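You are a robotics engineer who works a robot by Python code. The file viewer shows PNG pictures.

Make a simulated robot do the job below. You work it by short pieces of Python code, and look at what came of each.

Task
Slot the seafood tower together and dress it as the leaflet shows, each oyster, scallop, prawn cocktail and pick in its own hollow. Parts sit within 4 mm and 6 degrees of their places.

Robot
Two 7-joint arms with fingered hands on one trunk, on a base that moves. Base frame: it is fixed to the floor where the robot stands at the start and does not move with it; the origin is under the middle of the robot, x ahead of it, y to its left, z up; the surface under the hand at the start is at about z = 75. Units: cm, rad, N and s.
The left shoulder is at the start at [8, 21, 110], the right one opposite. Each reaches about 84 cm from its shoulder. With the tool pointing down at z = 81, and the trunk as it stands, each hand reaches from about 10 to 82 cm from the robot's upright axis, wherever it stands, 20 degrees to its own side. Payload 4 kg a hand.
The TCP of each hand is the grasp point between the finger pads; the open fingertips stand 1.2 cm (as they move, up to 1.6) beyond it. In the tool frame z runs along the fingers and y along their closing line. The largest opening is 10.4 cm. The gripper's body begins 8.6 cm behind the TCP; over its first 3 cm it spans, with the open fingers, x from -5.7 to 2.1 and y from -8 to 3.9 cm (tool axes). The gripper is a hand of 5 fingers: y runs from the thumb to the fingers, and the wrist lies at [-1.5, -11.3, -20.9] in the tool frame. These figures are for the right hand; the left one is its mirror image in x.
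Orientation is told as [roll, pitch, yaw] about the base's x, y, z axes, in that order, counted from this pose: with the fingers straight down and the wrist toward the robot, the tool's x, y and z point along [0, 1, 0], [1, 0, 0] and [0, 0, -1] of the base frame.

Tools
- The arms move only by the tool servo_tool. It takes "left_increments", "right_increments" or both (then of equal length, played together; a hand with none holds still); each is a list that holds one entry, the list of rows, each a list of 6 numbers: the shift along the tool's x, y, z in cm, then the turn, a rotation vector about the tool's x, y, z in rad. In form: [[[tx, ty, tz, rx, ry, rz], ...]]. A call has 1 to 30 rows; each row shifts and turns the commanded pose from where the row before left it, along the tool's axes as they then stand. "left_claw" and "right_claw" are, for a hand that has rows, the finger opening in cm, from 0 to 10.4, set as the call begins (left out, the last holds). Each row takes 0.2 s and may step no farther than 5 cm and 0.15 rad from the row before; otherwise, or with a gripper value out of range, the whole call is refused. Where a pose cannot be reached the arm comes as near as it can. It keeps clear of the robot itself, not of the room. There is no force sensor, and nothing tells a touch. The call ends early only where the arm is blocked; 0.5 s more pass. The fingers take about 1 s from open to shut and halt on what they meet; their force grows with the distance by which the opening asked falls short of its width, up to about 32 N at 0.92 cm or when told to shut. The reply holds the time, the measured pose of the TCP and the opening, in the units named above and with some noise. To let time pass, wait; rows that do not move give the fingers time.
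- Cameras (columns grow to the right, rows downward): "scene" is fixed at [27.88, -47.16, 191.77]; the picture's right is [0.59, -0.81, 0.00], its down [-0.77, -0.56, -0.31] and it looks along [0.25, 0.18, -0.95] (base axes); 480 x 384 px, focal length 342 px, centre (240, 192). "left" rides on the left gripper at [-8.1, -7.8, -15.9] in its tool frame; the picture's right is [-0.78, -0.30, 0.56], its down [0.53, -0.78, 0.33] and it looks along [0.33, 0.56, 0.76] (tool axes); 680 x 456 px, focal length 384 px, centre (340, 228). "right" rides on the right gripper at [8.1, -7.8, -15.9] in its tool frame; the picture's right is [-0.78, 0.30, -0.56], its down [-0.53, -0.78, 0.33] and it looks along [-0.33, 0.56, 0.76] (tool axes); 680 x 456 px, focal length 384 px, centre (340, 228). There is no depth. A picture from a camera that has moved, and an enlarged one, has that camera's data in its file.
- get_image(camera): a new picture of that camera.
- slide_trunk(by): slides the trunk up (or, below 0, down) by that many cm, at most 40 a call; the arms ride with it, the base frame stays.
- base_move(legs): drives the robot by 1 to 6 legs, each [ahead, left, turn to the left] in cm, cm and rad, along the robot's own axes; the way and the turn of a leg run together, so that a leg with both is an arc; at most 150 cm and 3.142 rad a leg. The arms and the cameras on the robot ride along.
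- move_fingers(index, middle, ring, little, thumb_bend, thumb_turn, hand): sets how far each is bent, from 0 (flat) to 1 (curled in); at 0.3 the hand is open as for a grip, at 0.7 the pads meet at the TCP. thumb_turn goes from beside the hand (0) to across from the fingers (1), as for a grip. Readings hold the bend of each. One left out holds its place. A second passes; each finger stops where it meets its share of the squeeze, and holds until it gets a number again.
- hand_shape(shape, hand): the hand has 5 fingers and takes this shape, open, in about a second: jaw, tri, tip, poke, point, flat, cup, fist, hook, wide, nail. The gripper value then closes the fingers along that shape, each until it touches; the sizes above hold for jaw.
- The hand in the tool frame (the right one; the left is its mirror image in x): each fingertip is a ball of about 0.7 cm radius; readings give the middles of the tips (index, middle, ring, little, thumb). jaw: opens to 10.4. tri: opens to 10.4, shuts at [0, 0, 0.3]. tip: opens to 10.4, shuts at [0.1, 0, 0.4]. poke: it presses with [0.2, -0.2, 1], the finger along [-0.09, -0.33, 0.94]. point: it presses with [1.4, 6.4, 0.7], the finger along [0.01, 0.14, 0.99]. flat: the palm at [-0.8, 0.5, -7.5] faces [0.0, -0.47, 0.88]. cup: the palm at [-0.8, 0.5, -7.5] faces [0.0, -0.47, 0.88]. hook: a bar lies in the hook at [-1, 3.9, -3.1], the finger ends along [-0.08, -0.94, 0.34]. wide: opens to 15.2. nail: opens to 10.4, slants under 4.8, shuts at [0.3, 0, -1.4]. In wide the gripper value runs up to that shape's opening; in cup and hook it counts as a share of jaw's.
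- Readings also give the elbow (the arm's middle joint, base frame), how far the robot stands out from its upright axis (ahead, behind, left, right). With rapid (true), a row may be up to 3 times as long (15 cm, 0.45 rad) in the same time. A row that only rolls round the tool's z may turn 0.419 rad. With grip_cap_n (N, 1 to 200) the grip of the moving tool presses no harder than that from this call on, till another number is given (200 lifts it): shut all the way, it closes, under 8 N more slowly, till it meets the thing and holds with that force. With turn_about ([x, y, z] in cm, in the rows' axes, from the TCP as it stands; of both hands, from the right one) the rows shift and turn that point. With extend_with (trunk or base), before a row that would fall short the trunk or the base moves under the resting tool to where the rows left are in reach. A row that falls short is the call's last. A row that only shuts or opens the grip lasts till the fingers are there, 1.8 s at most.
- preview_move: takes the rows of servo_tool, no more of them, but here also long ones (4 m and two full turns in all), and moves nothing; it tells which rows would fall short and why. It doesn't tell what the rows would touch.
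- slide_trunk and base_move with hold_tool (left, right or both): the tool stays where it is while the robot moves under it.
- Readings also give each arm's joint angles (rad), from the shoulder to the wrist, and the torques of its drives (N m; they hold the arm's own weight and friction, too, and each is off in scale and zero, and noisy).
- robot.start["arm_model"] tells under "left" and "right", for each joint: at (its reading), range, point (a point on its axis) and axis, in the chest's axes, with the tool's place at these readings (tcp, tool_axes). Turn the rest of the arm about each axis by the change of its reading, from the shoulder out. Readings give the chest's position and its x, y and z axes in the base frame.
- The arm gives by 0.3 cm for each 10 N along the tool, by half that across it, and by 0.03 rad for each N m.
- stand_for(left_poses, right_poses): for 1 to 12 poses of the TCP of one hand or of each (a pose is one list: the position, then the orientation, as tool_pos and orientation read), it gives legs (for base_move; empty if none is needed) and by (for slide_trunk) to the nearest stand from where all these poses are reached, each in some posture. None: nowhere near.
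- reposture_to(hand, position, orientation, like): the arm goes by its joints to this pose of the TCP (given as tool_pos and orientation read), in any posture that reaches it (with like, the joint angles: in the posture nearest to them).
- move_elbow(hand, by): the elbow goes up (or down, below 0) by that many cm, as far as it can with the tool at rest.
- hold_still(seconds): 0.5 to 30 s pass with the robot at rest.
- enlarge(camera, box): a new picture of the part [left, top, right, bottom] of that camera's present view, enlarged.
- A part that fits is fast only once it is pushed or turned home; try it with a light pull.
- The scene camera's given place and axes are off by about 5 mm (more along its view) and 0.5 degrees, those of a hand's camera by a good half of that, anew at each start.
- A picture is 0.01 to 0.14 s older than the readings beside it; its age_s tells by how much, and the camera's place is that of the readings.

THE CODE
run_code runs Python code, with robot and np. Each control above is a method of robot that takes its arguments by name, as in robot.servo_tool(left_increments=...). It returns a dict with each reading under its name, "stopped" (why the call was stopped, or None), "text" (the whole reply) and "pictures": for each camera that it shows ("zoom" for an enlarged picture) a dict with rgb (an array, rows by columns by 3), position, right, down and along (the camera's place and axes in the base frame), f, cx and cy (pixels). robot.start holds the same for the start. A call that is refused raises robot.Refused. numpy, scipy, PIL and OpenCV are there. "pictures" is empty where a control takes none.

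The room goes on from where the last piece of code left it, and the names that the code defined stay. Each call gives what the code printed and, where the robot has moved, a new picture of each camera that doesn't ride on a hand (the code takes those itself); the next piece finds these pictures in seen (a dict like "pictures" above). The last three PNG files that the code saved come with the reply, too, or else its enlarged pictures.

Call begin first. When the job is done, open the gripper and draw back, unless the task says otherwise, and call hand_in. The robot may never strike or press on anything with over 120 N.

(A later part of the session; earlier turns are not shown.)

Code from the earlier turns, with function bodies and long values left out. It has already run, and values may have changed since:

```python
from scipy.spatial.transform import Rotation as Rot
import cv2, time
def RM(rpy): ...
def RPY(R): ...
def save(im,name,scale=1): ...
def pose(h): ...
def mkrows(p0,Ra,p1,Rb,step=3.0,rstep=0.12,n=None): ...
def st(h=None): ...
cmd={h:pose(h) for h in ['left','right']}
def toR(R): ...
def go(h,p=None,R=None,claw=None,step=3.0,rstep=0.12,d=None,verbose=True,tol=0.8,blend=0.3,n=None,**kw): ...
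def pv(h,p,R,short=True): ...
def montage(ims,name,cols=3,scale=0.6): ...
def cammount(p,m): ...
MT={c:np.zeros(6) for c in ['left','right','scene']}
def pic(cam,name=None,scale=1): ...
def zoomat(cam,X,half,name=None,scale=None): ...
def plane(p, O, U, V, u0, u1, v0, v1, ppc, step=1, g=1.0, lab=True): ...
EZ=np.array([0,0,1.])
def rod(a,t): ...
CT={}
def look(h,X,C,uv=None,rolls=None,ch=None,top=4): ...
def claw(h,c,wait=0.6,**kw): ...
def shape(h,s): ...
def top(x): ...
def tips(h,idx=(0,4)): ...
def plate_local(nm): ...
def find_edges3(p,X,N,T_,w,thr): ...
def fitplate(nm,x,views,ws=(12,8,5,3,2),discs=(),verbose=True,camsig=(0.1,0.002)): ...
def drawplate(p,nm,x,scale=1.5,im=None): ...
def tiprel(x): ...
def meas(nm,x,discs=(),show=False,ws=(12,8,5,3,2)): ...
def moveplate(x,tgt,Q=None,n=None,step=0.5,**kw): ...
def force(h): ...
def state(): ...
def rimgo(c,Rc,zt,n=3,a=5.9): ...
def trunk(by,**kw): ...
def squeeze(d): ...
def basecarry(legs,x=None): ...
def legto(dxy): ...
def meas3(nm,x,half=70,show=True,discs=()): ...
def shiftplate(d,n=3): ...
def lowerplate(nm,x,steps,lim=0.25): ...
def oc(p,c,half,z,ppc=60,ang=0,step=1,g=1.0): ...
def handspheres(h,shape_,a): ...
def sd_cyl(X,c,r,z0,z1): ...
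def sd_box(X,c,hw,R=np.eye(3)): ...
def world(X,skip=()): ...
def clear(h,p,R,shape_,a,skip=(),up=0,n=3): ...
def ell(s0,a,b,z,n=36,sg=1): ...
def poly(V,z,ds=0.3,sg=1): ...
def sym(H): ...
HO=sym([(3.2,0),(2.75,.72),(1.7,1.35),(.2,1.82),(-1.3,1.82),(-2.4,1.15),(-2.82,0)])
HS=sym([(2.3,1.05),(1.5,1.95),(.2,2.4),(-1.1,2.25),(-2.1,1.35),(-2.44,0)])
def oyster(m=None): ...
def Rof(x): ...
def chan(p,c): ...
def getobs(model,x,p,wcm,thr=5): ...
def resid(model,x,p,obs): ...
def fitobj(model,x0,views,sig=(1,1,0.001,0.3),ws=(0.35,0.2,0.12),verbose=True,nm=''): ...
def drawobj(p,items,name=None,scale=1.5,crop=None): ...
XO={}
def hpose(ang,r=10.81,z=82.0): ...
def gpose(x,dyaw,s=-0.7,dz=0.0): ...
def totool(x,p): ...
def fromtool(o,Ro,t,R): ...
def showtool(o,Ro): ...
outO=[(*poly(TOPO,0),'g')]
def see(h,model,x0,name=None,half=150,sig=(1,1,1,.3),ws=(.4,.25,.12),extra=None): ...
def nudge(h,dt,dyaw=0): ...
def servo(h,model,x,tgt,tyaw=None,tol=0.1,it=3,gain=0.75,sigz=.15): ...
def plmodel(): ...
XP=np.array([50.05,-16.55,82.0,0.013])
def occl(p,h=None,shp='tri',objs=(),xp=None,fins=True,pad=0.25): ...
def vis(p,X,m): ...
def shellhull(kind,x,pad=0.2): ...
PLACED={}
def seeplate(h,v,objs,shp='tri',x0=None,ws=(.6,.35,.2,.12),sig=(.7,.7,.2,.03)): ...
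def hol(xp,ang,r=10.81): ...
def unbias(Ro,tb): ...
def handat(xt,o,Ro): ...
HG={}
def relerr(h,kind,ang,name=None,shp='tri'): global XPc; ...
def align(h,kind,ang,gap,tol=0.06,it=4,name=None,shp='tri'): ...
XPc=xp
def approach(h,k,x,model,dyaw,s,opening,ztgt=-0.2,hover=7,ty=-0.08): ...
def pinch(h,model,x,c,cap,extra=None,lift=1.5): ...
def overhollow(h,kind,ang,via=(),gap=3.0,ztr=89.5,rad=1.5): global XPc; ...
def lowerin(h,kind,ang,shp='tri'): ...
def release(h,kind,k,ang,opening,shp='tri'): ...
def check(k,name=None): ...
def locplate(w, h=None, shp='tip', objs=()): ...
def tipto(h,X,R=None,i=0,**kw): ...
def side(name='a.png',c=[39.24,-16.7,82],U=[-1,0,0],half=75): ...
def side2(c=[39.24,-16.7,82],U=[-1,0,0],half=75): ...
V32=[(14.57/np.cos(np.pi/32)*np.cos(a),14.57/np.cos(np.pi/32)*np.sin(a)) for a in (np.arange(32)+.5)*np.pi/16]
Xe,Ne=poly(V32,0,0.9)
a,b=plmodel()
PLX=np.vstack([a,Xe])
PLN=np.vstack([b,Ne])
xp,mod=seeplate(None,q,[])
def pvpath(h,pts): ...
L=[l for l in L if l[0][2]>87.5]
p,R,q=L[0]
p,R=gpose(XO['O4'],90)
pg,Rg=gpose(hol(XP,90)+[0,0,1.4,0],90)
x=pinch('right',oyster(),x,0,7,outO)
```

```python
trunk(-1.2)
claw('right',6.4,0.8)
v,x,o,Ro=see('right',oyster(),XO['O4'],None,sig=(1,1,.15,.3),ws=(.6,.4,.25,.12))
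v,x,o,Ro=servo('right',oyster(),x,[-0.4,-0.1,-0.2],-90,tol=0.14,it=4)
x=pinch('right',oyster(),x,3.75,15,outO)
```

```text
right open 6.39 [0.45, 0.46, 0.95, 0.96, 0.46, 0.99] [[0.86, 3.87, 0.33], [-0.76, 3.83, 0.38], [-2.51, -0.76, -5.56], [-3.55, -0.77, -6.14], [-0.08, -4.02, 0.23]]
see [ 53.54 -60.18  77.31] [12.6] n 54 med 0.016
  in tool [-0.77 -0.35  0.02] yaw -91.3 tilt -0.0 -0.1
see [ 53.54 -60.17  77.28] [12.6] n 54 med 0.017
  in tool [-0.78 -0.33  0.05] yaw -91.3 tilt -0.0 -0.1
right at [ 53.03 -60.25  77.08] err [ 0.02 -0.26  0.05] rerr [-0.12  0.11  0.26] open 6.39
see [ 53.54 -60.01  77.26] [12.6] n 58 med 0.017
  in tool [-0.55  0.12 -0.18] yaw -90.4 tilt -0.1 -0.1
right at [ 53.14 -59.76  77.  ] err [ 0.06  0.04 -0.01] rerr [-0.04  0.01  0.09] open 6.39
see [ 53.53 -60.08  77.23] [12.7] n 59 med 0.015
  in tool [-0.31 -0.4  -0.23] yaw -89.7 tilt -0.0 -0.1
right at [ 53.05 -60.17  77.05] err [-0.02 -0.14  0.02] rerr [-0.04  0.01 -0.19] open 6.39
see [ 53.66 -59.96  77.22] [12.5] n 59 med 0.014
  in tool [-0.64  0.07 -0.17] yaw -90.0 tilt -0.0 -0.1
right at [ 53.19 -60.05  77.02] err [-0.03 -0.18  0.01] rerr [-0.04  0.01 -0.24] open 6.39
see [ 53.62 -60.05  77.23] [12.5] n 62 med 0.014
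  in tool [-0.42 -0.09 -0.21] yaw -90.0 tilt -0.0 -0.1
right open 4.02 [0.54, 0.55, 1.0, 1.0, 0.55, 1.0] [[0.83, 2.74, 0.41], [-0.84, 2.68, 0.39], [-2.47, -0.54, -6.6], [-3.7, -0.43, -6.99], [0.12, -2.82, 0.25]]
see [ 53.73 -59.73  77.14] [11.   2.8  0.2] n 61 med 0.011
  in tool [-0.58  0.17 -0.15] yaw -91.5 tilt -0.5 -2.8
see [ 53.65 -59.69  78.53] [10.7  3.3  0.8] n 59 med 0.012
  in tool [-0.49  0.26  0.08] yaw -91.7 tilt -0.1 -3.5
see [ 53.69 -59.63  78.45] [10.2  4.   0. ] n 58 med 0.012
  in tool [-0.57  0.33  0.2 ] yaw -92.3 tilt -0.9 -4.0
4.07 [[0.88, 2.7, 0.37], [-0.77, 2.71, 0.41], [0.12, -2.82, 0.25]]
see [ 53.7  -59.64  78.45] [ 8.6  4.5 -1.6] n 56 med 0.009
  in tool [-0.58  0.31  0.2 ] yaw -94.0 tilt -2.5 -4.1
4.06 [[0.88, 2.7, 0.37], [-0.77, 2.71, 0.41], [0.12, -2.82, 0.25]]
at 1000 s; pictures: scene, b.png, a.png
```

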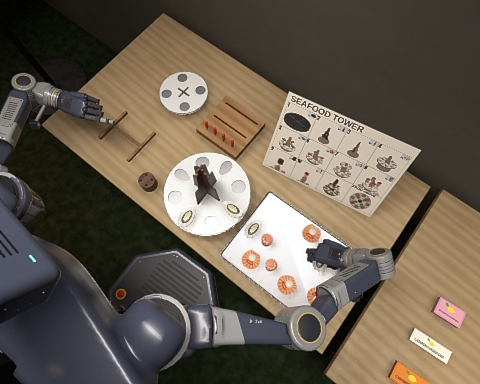

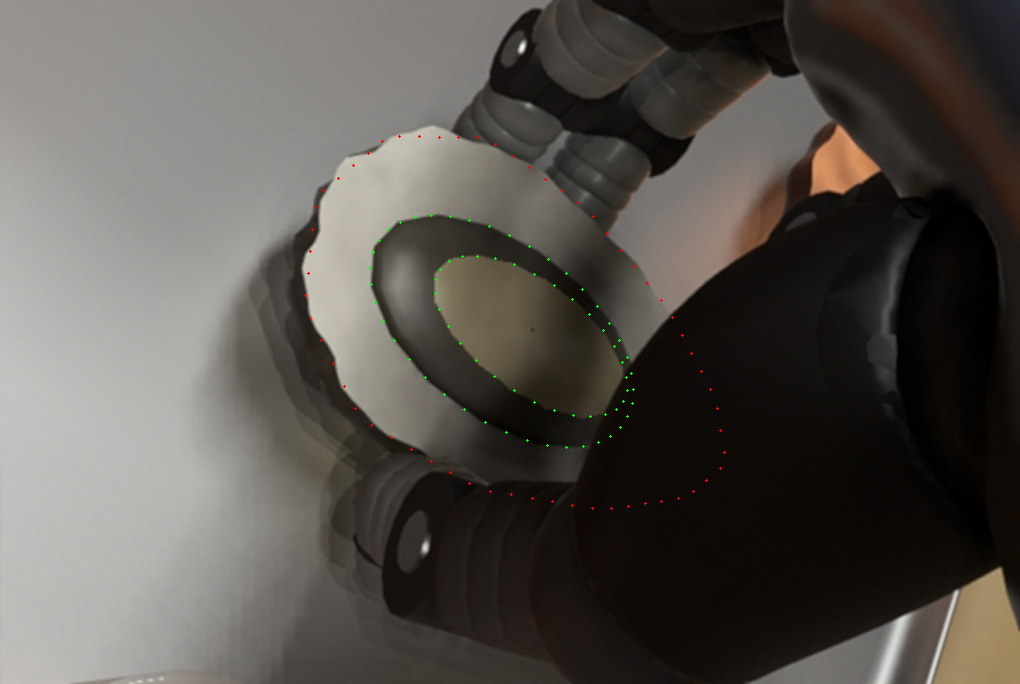

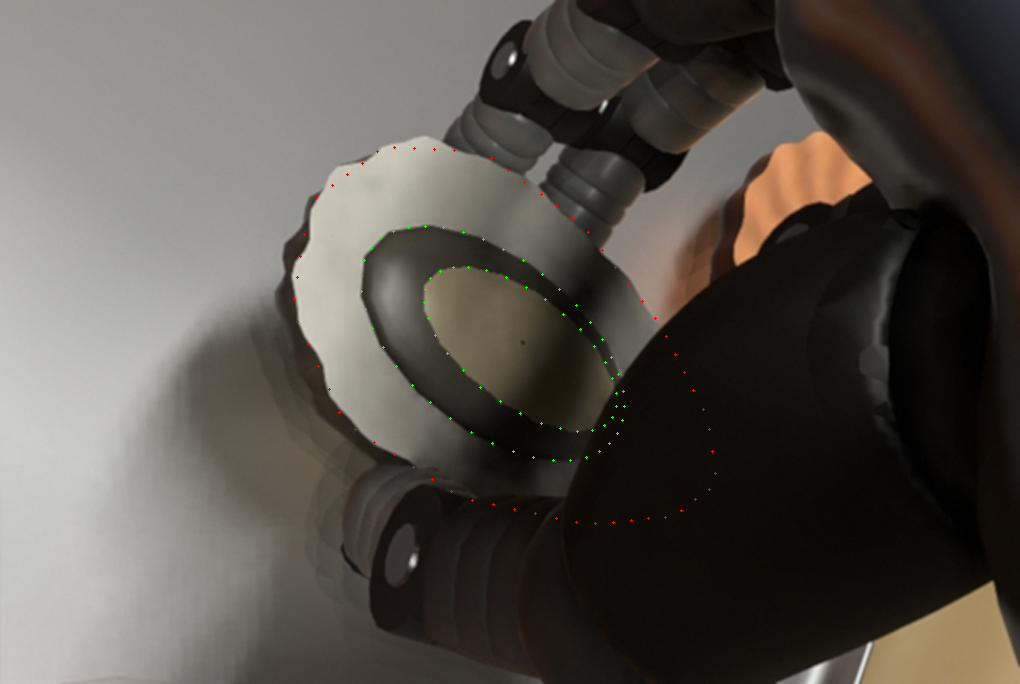

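```python
def fix(p,cam):
    p['cam']=cam
    q=cammount(p,MT[cam])
    if cam!='scene':
        t,R=pose(cam); q['tcp']=(t,R); q['cmd']=cmd[cam]; c=CT[cam]
        q['position']=t+R@c[0]; q['right'],q['down'],q['along']=R@c[1],R@c[2],R@c[3]
    return q
TB=np.radians([-1.0,-2.6]); OBIAS=np.array([-0.11,0.1,0.23])
def relerr(h,kind,ang,name=None,shp='tri'):
    global XPc,LASTV
    model=oyster() if kind=='O' else scallop()
    o,Ro=HG[h]; x0=fromtool(o,Ro,*pose(h)); v=zoomat(h,x0[:3],150)
    x=fitobj(model,x0,[v],sig=(1,1,.3,.3,.1,.1),ws=(.4,.25,.12),verbose=False); o,Ro=totool(x,v); HG[h]=(o,Ro)
    w=pic(h); x=fromtool(o-OBIAS,unbias(Ro,TB),*w['tcp']); xp,mod=seeplate(h,w,[shellhull(kind,x)],shp,XPc); XPc=xp
    M=Rof(x); e=Rot.from_matrix(M).as_euler('XYZ'); xh=hol(xp,ang)
    foot=x[:3]+M@[0,0,-2.04]; d=foot-xh[:3]; dy=(e[2]-xh[3]+np.pi)%(2*np.pi)-np.pi
    print('  held',(o-OBIAS).round(2),'foot-hollow',d.round(2),'yaw %.1f tilt %.1f %.1f'%tuple(np.degrees([dy,e[0],e[1]])))
    if name: drawobj(w,[(mod,xp),(model,x)],name)
    Q=rod(EZ,XP[3]-xp[3]); LASTV=np.r_[XP[:3]+Q@(x[:3]-xp[:3]),x[3]+XP[3]-xp[3],x[4:]]
    return d,dy,e[:2],foot-w['tcp'][0]
trunk(2.5)
overhollow('right','O',90,via=[((38,-33),86),((36.5,-14),52),((44,-2.5),17)])
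d=align('right','O',90,3,tol=0.3,it=1)
trunk(-(d[2]-0.6))
d=align('right','O',90,0.55,name='c.png',tol=0.07)
def sideview(kind,ang,name='a.png',hh='left',half=55):
    w=pic(hh); f=locplate(w,hh,objs=[shellhull(kind,LASTV)]); xh=hol(XP,ang); v=f(zoomat(hh,xh[:3]+[0,0,1.5],half))
    Ht=HO if kind=='O' else HS; Ft=np.array(Ht)*(1-0.15/np.linalg.norm(Ht,axis=1))[:,None]
    model=oyster() if kind=='O' else scallop()
    drawobj(v,[(model,LASTV),([(*poly(Ft,-2.04,.15),'g')],LASTV),([(*poly(Ht,0,.15),'g')],xh),(outO if kind=='O' else [],LASTV)],name); return v
vl=sideview('O',90)
```

```text
right at [49.59 -4.54 87.42] err [0.03 0.2  0.16] rerr [-0.27 -0.17  0.18] open 4.09
plate 49 [ 50.06 -16.55  81.95] [0.5] n 47 med 0.01
  held [-0.5   0.26 -0.06] foot-hollow [-0.04  0.68  3.48] yaw 1.1 tilt -1.1 -0.7
plate 54 [ 50.18 -16.51  81.84] [0.8] n 54 med 0.01
  held [-0.53  0.29 -0.04] foot-hollow [0.1  0.03 3.42] yaw 0.6 tilt 0.9 0.5
plate 39 [ 49.98 -16.47  81.88] [0.6] n 37 med 0.011
  held [-0.55  0.29 -0.03] foot-hollow [ 0.12 -0.    0.56] yaw 1.0 tilt 1.1 0.4
plate 45 [ 50.04 -16.49  81.89] [0.5] n 44 med 0.008
  held [-0.51  0.32 -0.01] foot-hollow [0.03 0.06 0.56] yaw 0.4 tilt 0.8 -0.2
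plate 223 [ 49.92 -16.51  81.98] [0.4] n 198 med 0.043
at 1023 s; pictures: scene, c.png, a.png
```

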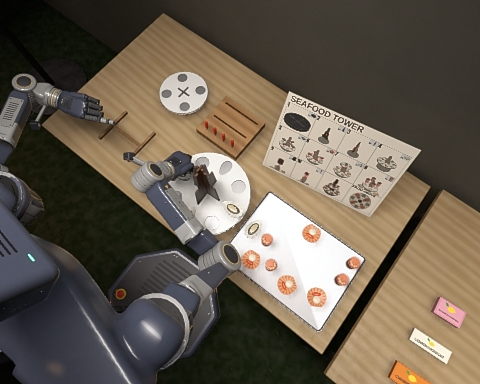

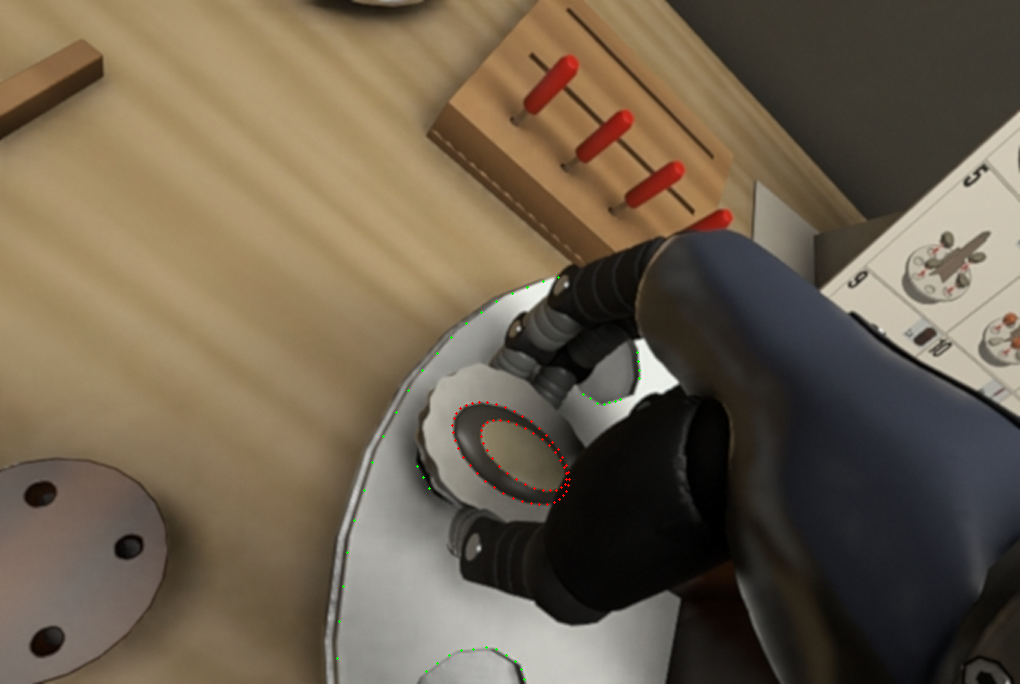

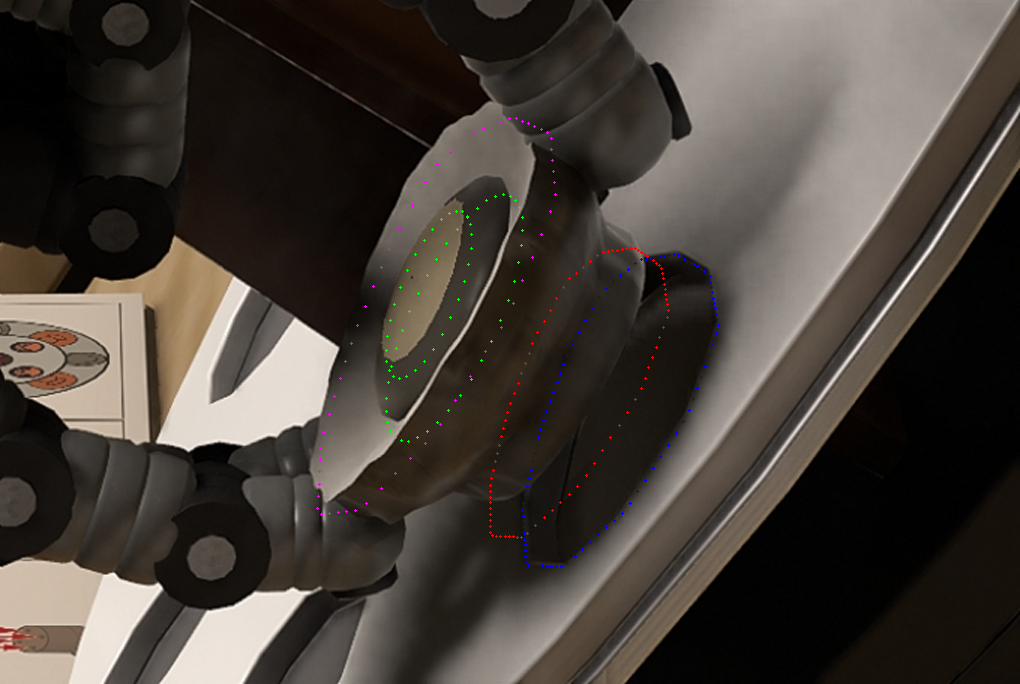

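```python
def levelv(v,c,half=4.5,up=(-1.5,4),ppc=110,items=(),g=0.6):
    d=np.array(c)-v['position']; d[2]=0; d/=np.linalg.norm(d); U=np.array([d[1],-d[0],0])
    im=plane(v,c,U,[0,0,1],-half,half,up[0],up[1],ppc,1,g)
    for j,(model,x) in enumerate(items):
        for X,N,_ in model:
            W=X@Rof(x).T+x[:3]-v['position']; W=W*(((np.array(c)-v['position'])@d)/(W@d))[:,None]+v['position']-c
            for a,b in zip(W@U,W[:,2]): cv2.circle(im,(int((a+half)*ppc),int((up[1]-b)*ppc)),1,[(0,255,0),(255,0,0),(0,0,255),(255,0,255)][j%4],-1)
    return im
FO=np.array(HO)*(1-0.15/np.linalg.norm(HO,axis=1))[:,None]; footO=[(*poly(FO,-2.04,.15),'g')]
xh=hol(XP,90); ims=[levelv(vl,xh[:3],items=[(oyster(),LASTV),(footO,LASTV),([(*poly(HO,0,.15),'g')],xh),(outO,LASTV)]),levelv(vl,xh[:3])]
montage(ims,'a.png',1,1.0)
```

```text
at 1023 s; pictures: a.png
```

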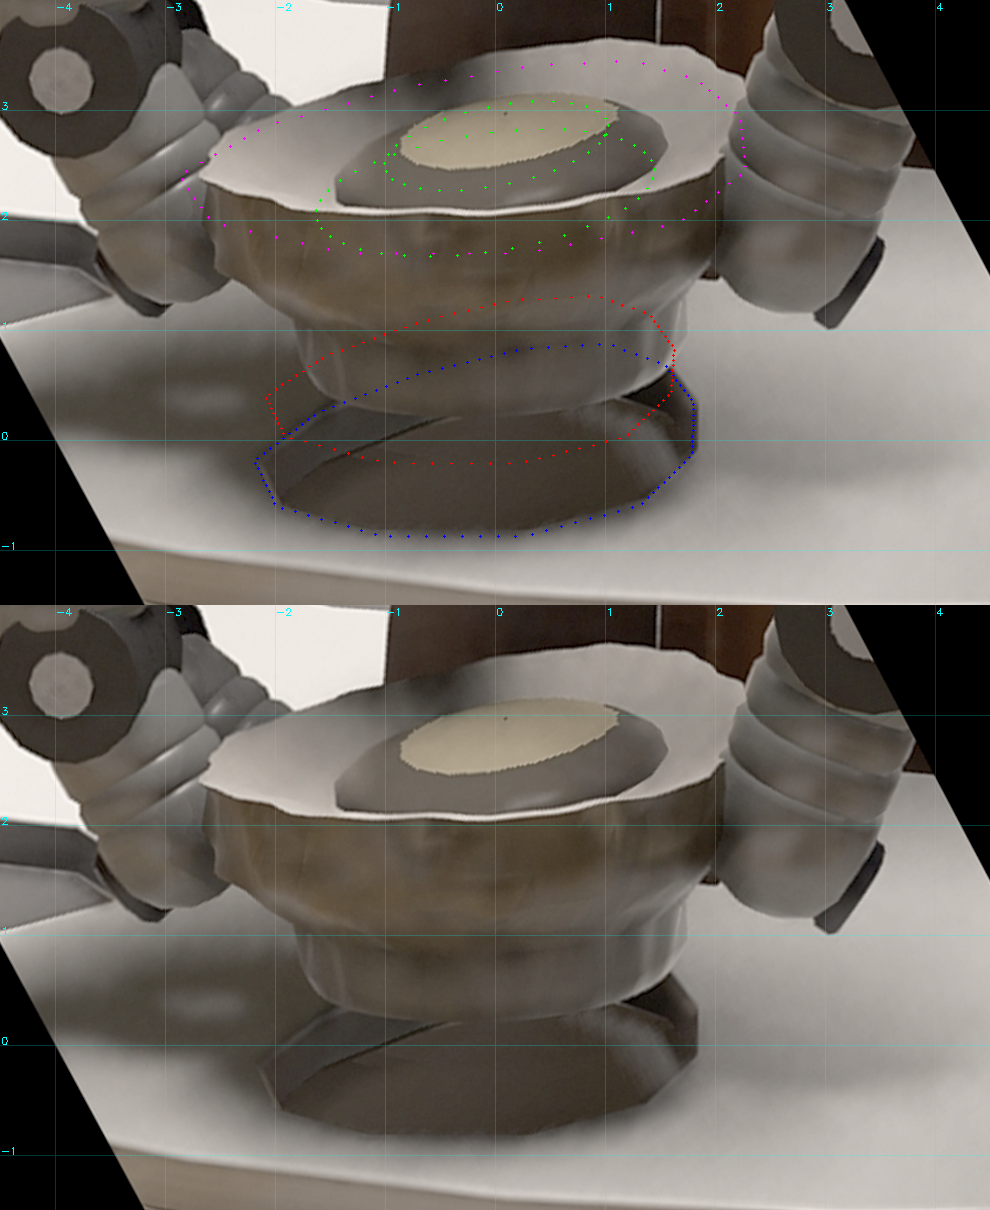

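```python
OBIAS=np.array([-0.25,0.27,0.51])
d=align('right','O',90,0.55,tol=0.05)
trunk(-(d[2]-0.3)); d=align('right','O',90,0.3,tol=0.06,it=2)
def sideview(kind,ang,name='a.png',hh='left',half=55):
    w=pic(hh); f=locplate(w,hh,objs=[shellhull(kind,LASTV)]); xh=hol(XP,ang); v=f(zoomat(hh,xh[:3]+[0,0,1.5],half))
    Ht=HO if kind=='O' else HS; Ft=np.array(Ht)*(1-0.15/np.linalg.norm(Ht,axis=1))[:,None]
    model=oyster() if kind=='O' else scallop()
    save(levelv(v,xh[:3],items=[(model,LASTV),([(*poly(Ft,-2.04,.15),'g')],LASTV),([(*poly(Ht,0,.15),'g')],xh),(outO if kind=='O' else [],LASTV)]),name); return v
vl=sideview('O',90)
```

```text
plate 40 [ 49.72 -16.19  82.09] [-0.6] n 28 med 0.021
  held [-0.37  0.12 -0.28] foot-hollow [-0.07 -0.14  0.63] yaw 0.8 tilt 0.2 0.0
plate 37 [ 49.86 -16.11  82.12] [-0.5] n 26 med 0.021
  held [-0.36  0.12 -0.28] foot-hollow [-0.02  0.03  0.53] yaw 0.9 tilt 0.1 0.2
plate 37 [ 49.83 -16.19  82.14] [-0.5] n 28 med 0.022
  held [-0.36  0.12 -0.28] foot-hollow [-0.01  0.06  0.34] yaw 0.9 tilt 0.2 0.2
plate 39 [ 50.1  -16.49  81.99] [0.6] n 38 med 0.01
  held [-0.36  0.11 -0.28] foot-hollow [-0.14  0.29  0.51] yaw -1.1 tilt -0.0 0.1
plate 38 [ 49.85 -16.17  82.11] [-0.5] n 28 med 0.018
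  held [-0.41  0.09 -0.28] foot-hollow [ 0.03 -0.29  0.39] yaw 0.9 tilt -0.2 -0.2
plate 223 [ 49.9  -16.47  82.  ] [0.4] n 196 med 0.04
at 1034 s; pictures: scene, a.png
```

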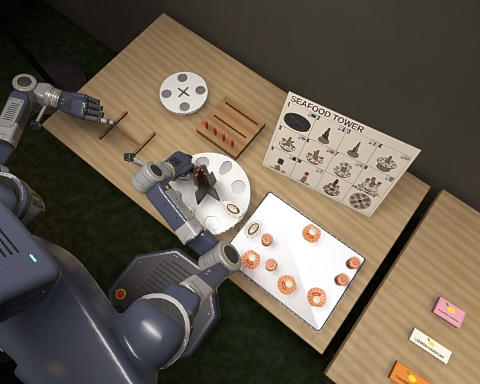

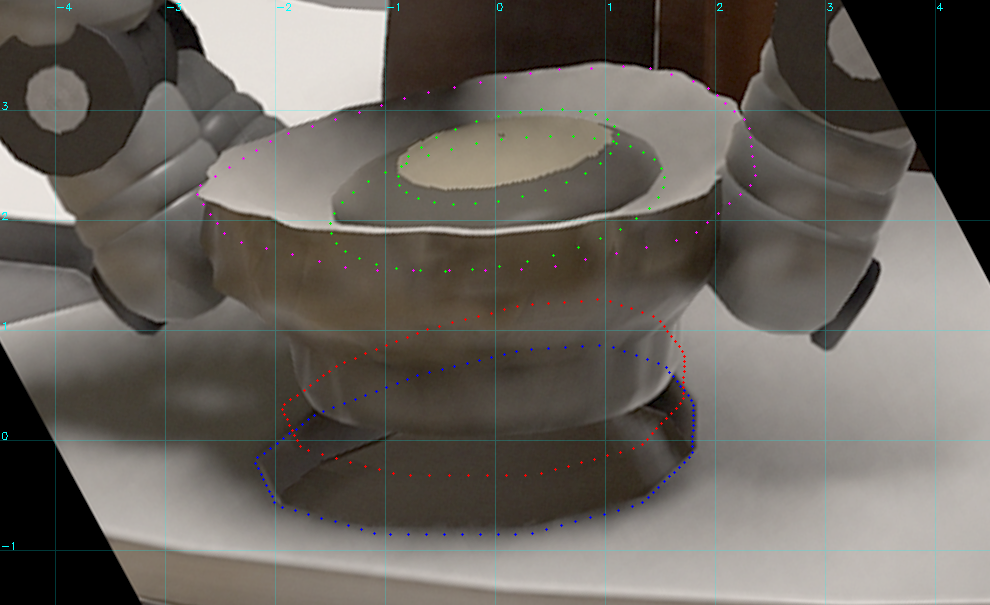

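```python
def seeplate(h,v,objs,shp='tri',x0=None,ws=(.5,.3,.18,.1),sig=(.5,.5,.15,.006)):
    x0=np.array(XP if x0 is None else x0); x0[3]=XP[3]-0.002
    m=occl(v,h,shp,list(objs)+[shellhull(k[0],x) for k,x in PLACED.items()],x0)
    ok=vis(v,PLX@Rof(x0).T+x0[:3],m); inner=np.linalg.norm(PLX[:,:2],axis=1)<14.3
    x1=fitobj([(PLX[ok&inner],PLN[ok&inner],'g')],x0,[v],sig=sig,ws=ws,verbose=False)
    mod=[(PLX[ok],PLN[ok],'g')]
    return fitobj(mod,x1,[v],sig=sig,ws=(.1,.08),nm='plate %d'%ok.sum()),mod
XPc=XP.copy()
d,dy,tl,arm=relerr('right','O',90)
trunk(-0.55); d,dy,tl,arm=relerr('right','O',90)
v1=sideview('O',90,'a.png')
```

```text
plate 37 [ 50.18 -16.49  81.89] [0.5] n 37 med 0.008
  held [-0.4   0.11 -0.24] foot-hollow [-0.08  0.03  0.56] yaw -0.8 tilt 0.1 -0.2
plate 36 [ 50.24 -16.46  81.87] [0.6] n 35 med 0.006
  held [-0.36  0.09 -0.26] foot-hollow [-0.06  0.06 -0.  ] yaw -0.4 tilt 0.0 -0.6
plate 195 [ 50.04 -16.55  82.05] [0.5] n 181 med 0.038
at 1040 s; pictures: scene, a.png
```

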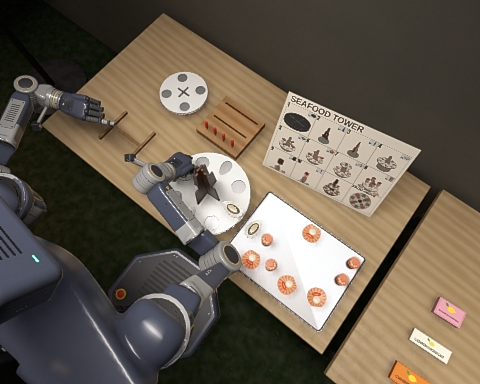

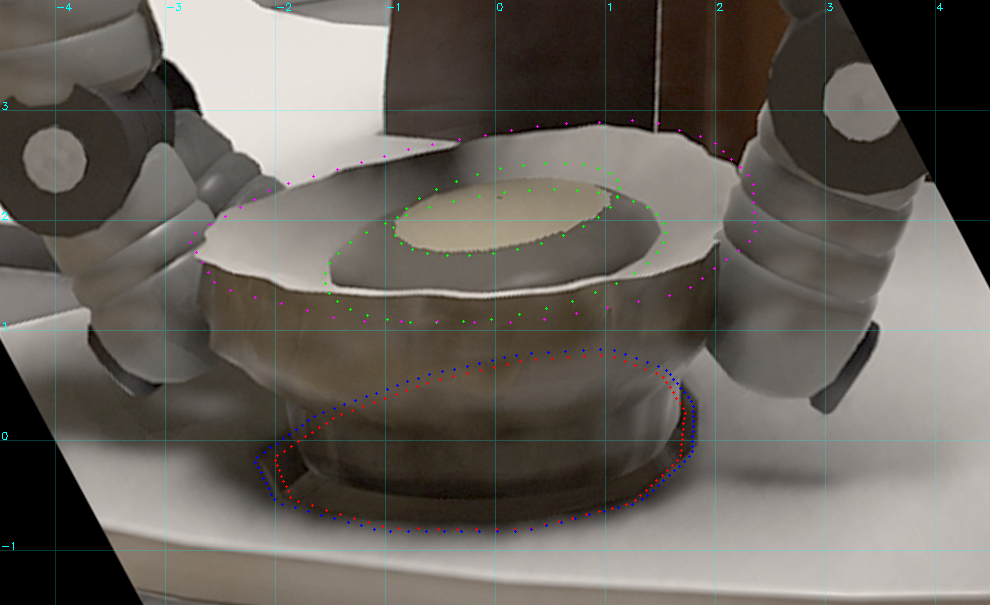

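```python
trunk(-0.12); go('right',d=[0.03,-0.15,0]); d,dy,tl,arm=relerr('right','O',90)
v1=sideview('O',90,'a.png')
trunk(-0.45); d,dy,tl,arm=relerr('right','O',90)
v1=sideview('O',90,'b.png')
```

```text
right at [49.79 -5.41 83.55] err [0.08 0.17 0.  ] rerr [-0.03 -0.07  0.02] open 3.97
plate 40 [ 50.1  -16.5   81.89] [0.6] n 39 med 0.008
  held [-0.37  0.1  -0.25] foot-hollow [-0.05 -0.09 -0.14] yaw -0.2 tilt 0.1 -0.7
plate 192 [ 49.89 -16.53  81.98] [0.6] n 177 med 0.039
plate 36 [ 50.05 -16.48  82.03] [0.6] n 35 med 0.005
  held [-0.36  0.07 -0.27] foot-hollow [-0.05 -0.1  -0.49] yaw 0.0 tilt 0.1 -0.9
plate 187 [ 50.03 -16.52  82.  ] [0.6] n 166 med 0.036
at 1049 s; pictures: scene, a.png, b.png
```

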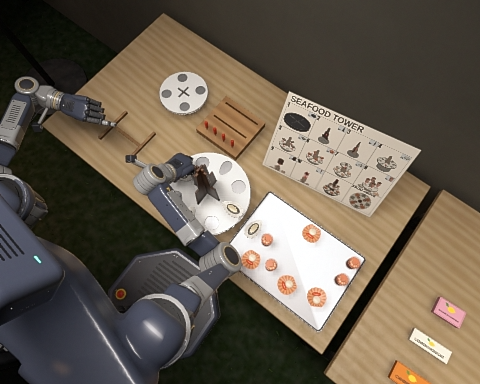

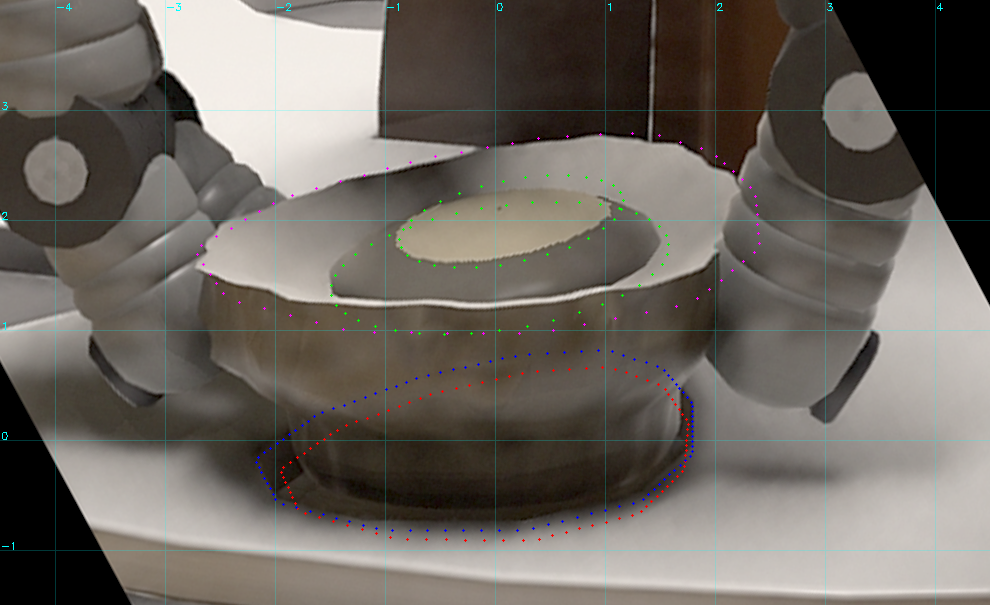

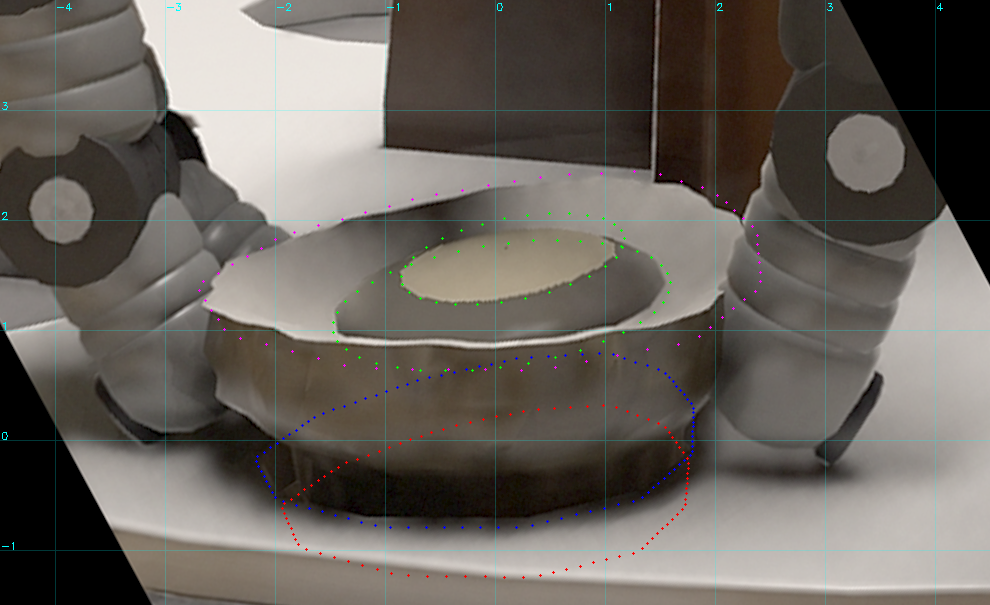

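```python
claw('right',6.2,0.8)
LASTV=np.r_[hol(XP,90)+[0,0,1.39,0],0,0]
v1=sideview('O',90,'a.png')
release('right','O','O4',90,6.2)
go('right',[43,-3,92],RM([0,0,0.3])); go('right',[36.5,-14,92],RM([0,0,0.9])); go('right',[39,-33,92],RM([0,0,1.5]))
go('right',[48,-50,94],RM([0,0,0.8]))
check('O4','b.png'); st('right')
```

```text
right open 6.44 [0.46, 0.45, 0.95, 0.96, 0.45, 0.99] [[0.72, 3.73, 0.41], [-0.85, 4.01, 0.35], [-2.49, -0.68, -5.6], [-3.6, -0.84, -6.22], [-0.01, -3.91, 0.3]]
plate 186 [ 50.01 -16.48  82.  ] [0.6] n 170 med 0.038
right open 6.32 [0.46, 0.46, 0.95, 0.96, 0.45, 0.99] [[0.72, 3.73, 0.41], [-0.88, 3.86, 0.42], [-2.49, -0.68, -5.6], [-3.6, -0.84, -6.22], [-0.01, -3.91, 0.3]]
right at [43.12 -2.77 92.05] err [0.12 0.23 0.05] rerr [-0.09 -0.09 -0.06] open 6.35
right at [ 36.62 -14.02  91.81] err [ 0.12 -0.02 -0.19] rerr [-0.07 -0.09  0.4 ] open 6.35
right at [ 39.1  -33.09  92.13] err [ 0.1  -0.09  0.13] rerr [0.36 0.15 0.  ] open 6.35
right at [ 47.93 -50.05  94.13] err [-0.07 -0.05  0.13] rerr [-0.04 -0.04  0.11] open 6.35
O4 off [-0.06 -0.06] yaw 2.7
right pos [47.93, -50.05, 94.13] rpy [-0.001, 0.0, 0.802] open 6.35 q [1.566, 0.953, -1.297, 1.768, 1.422, -1.428, -0.731] elb [12.74, -61.48, 104.18]
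at 1067 s; pictures: scene, a.png, b.png
```

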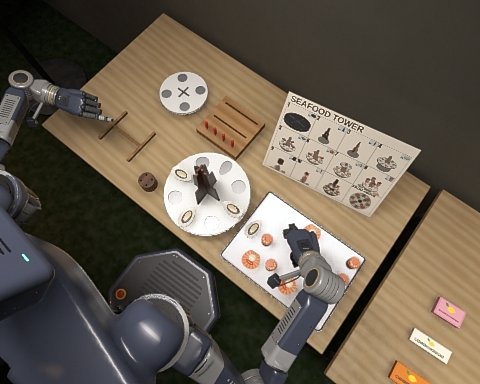

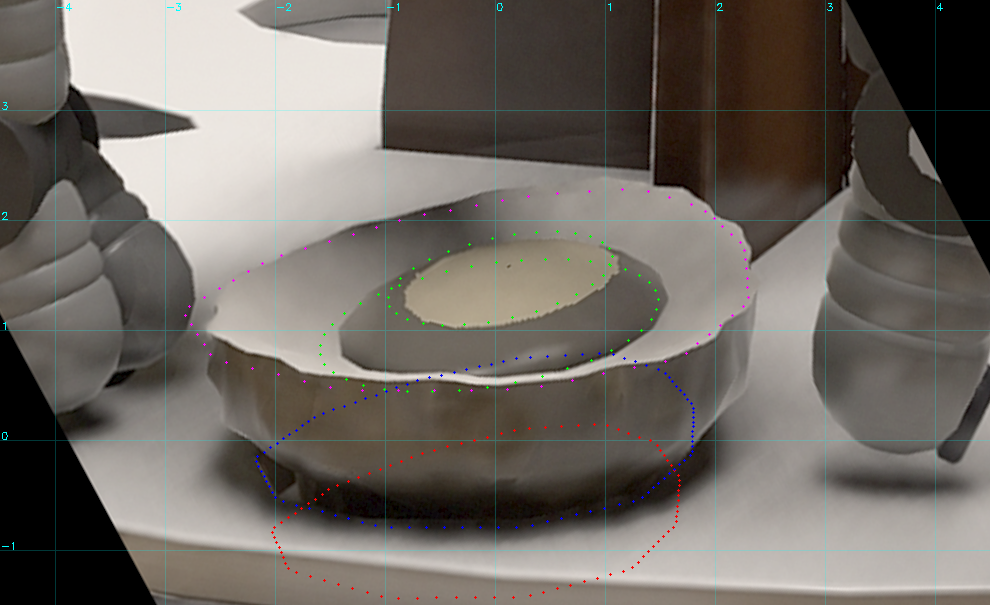

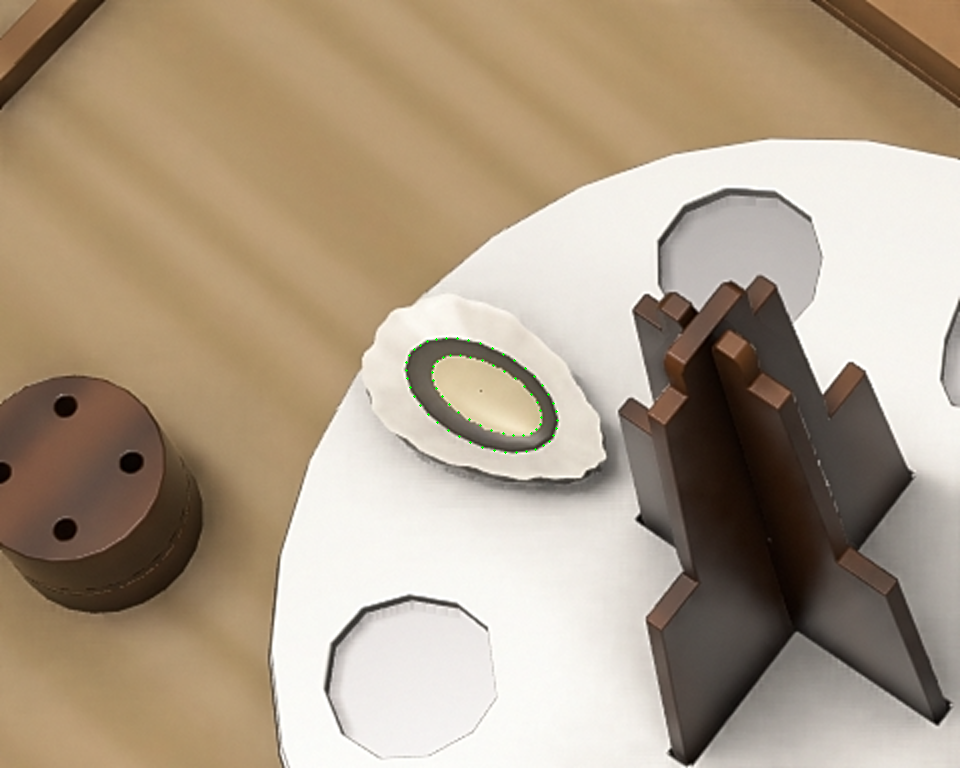

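```python
q=zoomat('scene',XO['O1'][:3],40); XO['O1']=fitobj(oyster(),XO['O1'],[q])
p,R=gpose(XO['O1'],0,0.0); p[2]=77.2
for a in (5.3,4.5): print(clear('right',p,R,'tri',a,skip=('O1',),up=8,n=4))
for c,hd in [((57,-42.5),100),((57,-42.5),115),((57.5,-42),90),((56.5,-44),110)]:
    xx=np.array([*c,77.2,np.radians(hd)]); p1,R1=gpose(xx,0,0); p2,R2=gpose(xx,-90,-0.5)
    print(c,hd,clear('right',p1,R1,'tri',5.3,skip=('O1',),up=8),clear('right',p2,R2,'tri',3.9,skip=('O1',),up=8))
go('right',p+[0,-2,12],R,claw=9.2)
pvpath('right',[(p,R),(p+[6.5,-1,1],R),([57,-42.5,78.2],RM([0,0,1.75]))])
```

```text
[ 49.81 -36.06  77.35] [-6.5] n 70 med 0.01
[(0.35, 'C1'), (0.83, 'table'), (2.0, 'tray'), (3.12, 'S1')]
[(0.35, 'C1'), (0.83, 'table'), (1.94, 'tray'), (3.19, 'big')]
(57, -42.5) 100 [(0.83, 'table'), (1.67, 'S2'), (2.92, 'tray')] [(0.83, 'table'), (0.88, 'C1'), (1.46, 'tray')]
(57, -42.5) 115 [(0.83, 'table'), (1.76, 'S2'), (3.12, 'C1')] [(0.83, 'table'), (1.55, 'tray'), (1.75, 'C1')]
(57.5, -42) 90 [(0.83, 'table'), (2.21, 'S2'), (2.5, 'tray')] [(0.83, 'table'), (0.92, 'C1'), (1.24, 'tray')]
(56.5, -44) 110 [(0.35, 'S2'), (0.83, 'table'), (2.41, 'C1')] [(0.83, 'table'), (1.81, 'tray'), (1.98, 'C1')]
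right at [ 49.57 -37.59  89.48] err [-0.24  0.47  0.28] rerr [-0.35 -0.07 -0.24] open 9.4
every row is in reach
right fingertips at the last pose, as now bent (base frame): [[55.1, -37.5, 77.8], [56.8, -37.2, 77.8], [59.5, -42.8, 83.8], [60.6, -42.7, 84.4], [57.9, -47.9, 77.9]]
at 1072 s; pictures: scene, 1530_zoom.png
```

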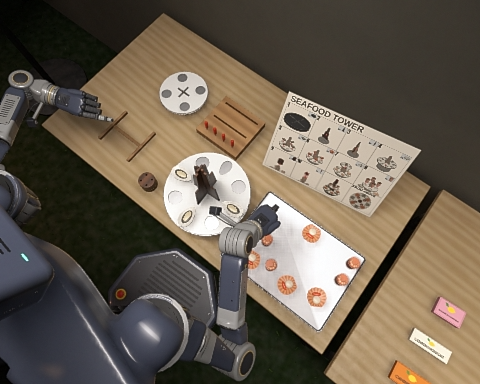

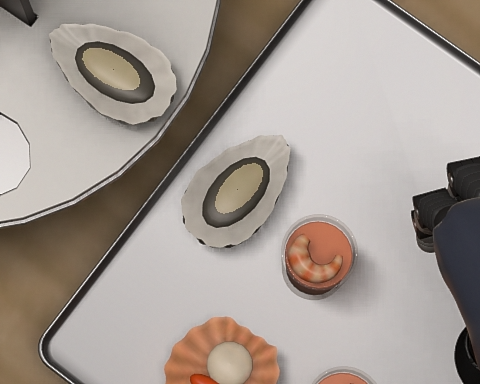

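```python
x=XO['O1']; R=rod(EZ,x[3])@RM([-0.08,0,0]); p=np.array([*x[:2],77.25])
print(clear('right',p,R,'tri',5.3,skip=('O1',),up=8,n=4))
go('right',p+[0,0,7],R)
v,x,o,Ro=see('right',oyster(),x,None,sig=(1,1,.15,.3),ws=(.6,.4,.25,.12))
go('right',d=x[:3]+[0,0,2.8]-pose('right')[0],blend=0)
v,x,o,Ro=see('right',oyster(),x,'a.png',sig=(1,1,.15,.3),extra=outO); print(x[:3]-pose('right')[0])
w=pic('right','b.png',1.5)
```

```text
[(0.78, 'C1'), (0.81, 'table'), (2.02, 'tray'), (2.7, 'big')]
right at [ 49.66 -36.16  84.56] err [-0.15 -0.1   0.31] rerr [-0.07 -0.11 -0.01] open 9.37
see [ 49.76 -36.19  77.37] [-6.2] n 70 med 0.016
  in tool [0.56 0.09 7.17] yaw 0.3 tilt 4.6 0.1
right at [ 50.03 -36.17  79.97] err [ 0.16 -0.05  0.02] rerr [ 0.07 -0.09  0.11] open 9.37
see [ 49.85 -36.08  77.39] [-6.1] n 70 med 0.018
  in tool [ 0.27 -0.2   2.57] yaw 0.3 tilt 4.5 0.1
[-0.18  0.09 -2.58]
at 1077 s; pictures: scene, a.png, b.png
```

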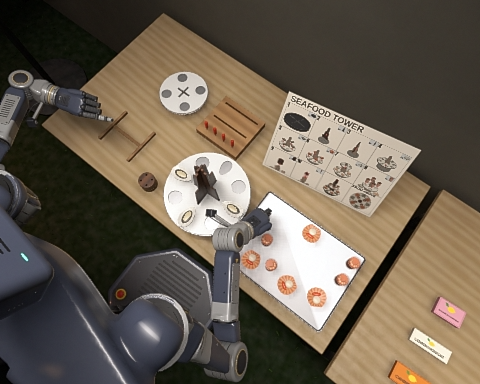

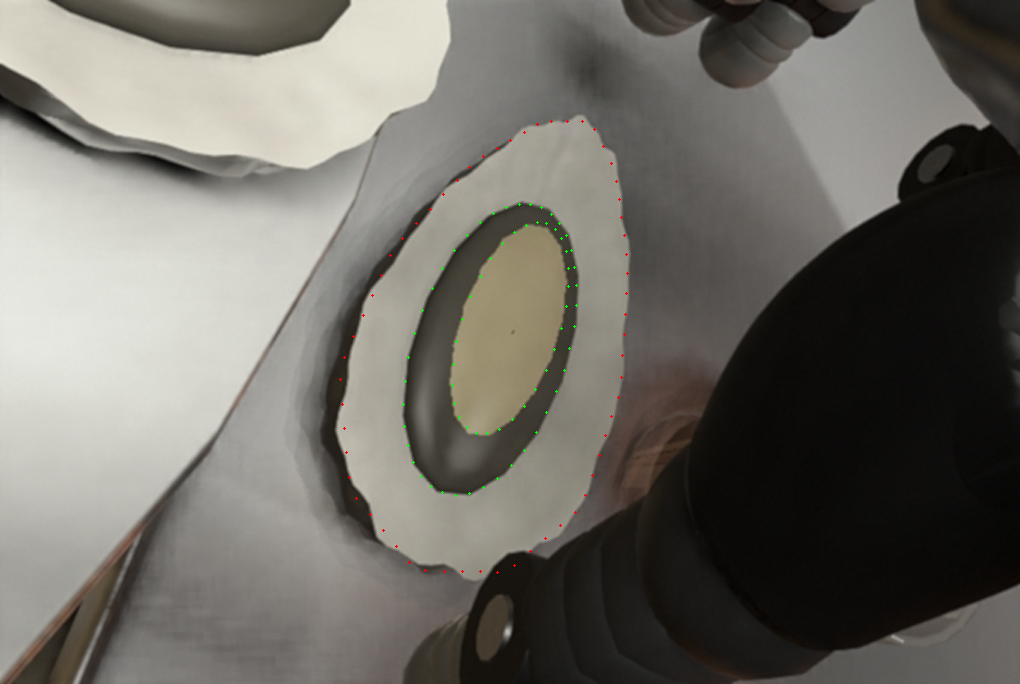

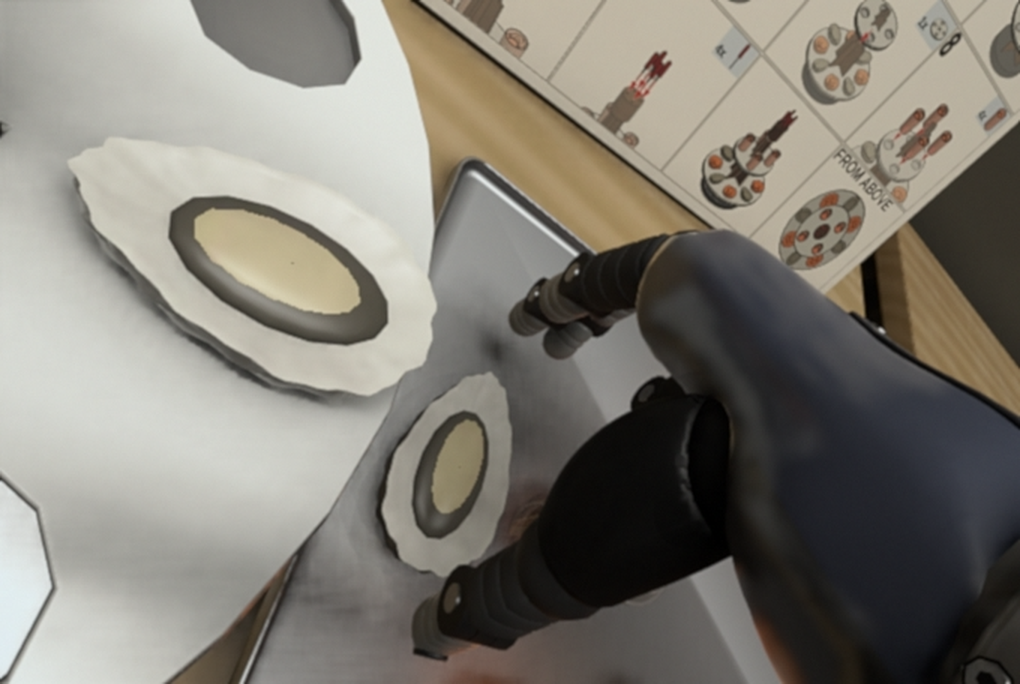

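```python
go('right',d=[-0.1,0.07,0]); trunk(-2.7)
v,x,o,Ro=see('right',oyster(),x,'c.png',sig=(1,1,.15,.3),extra=outO); print(x[:3]-pose('right')[0])
claw('right',0,1.5,grip_cap_n=7)
v,x,o,Ro=see('right',oyster(),np.r_[x,0,0],'b.png',extra=outO,sig=(1,1,.15,.3,.1,.1))
trunk(0.9)
v,x,o,Ro=see('right',oyster(),fromtool(o,Ro,*pose('right')),'a.png',extra=outO,sig=(1,1,.3,.3,.1,.1))
```

```text
right at [ 49.81 -36.12  80.01] err [ 0.04 -0.07  0.06] rerr [ 0.06 -0.09 -0.01] open 9.37
see [ 49.69 -35.94  77.42] [-5.6] n 70 med 0.018
  in tool [-0.07 -0.04 -0.05] yaw 0.7 tilt 4.5 0.1
[-0.05 -0.06  0.06]
right open 6.65 [0.45, 0.45, 1.0, 1.0, 0.43, 0.99] [[0.89, 3.93, 0.46], [-0.85, 3.86, 0.34], [-2.44, -0.48, -6.5], [-3.69, -0.47, -7.11], [0.06, -4.27, 0.33]]
see [ 49.8  -36.1   77.26] [-4.7 -1.9 -1. ] n 70 med 0.012
  in tool [-0.1  -0.02 -0.  ] yaw 1.7 tilt 2.7 -1.1
see [ 50.01 -36.3   77.82] [-1.6 -3.7 -3.2] n 70 med 0.01
  in tool [-0.3  0.1  0.3] yaw 4.7 tilt 1.2 -3.5
at 1089 s; pictures: scene, c.png, b.png, a.png
```

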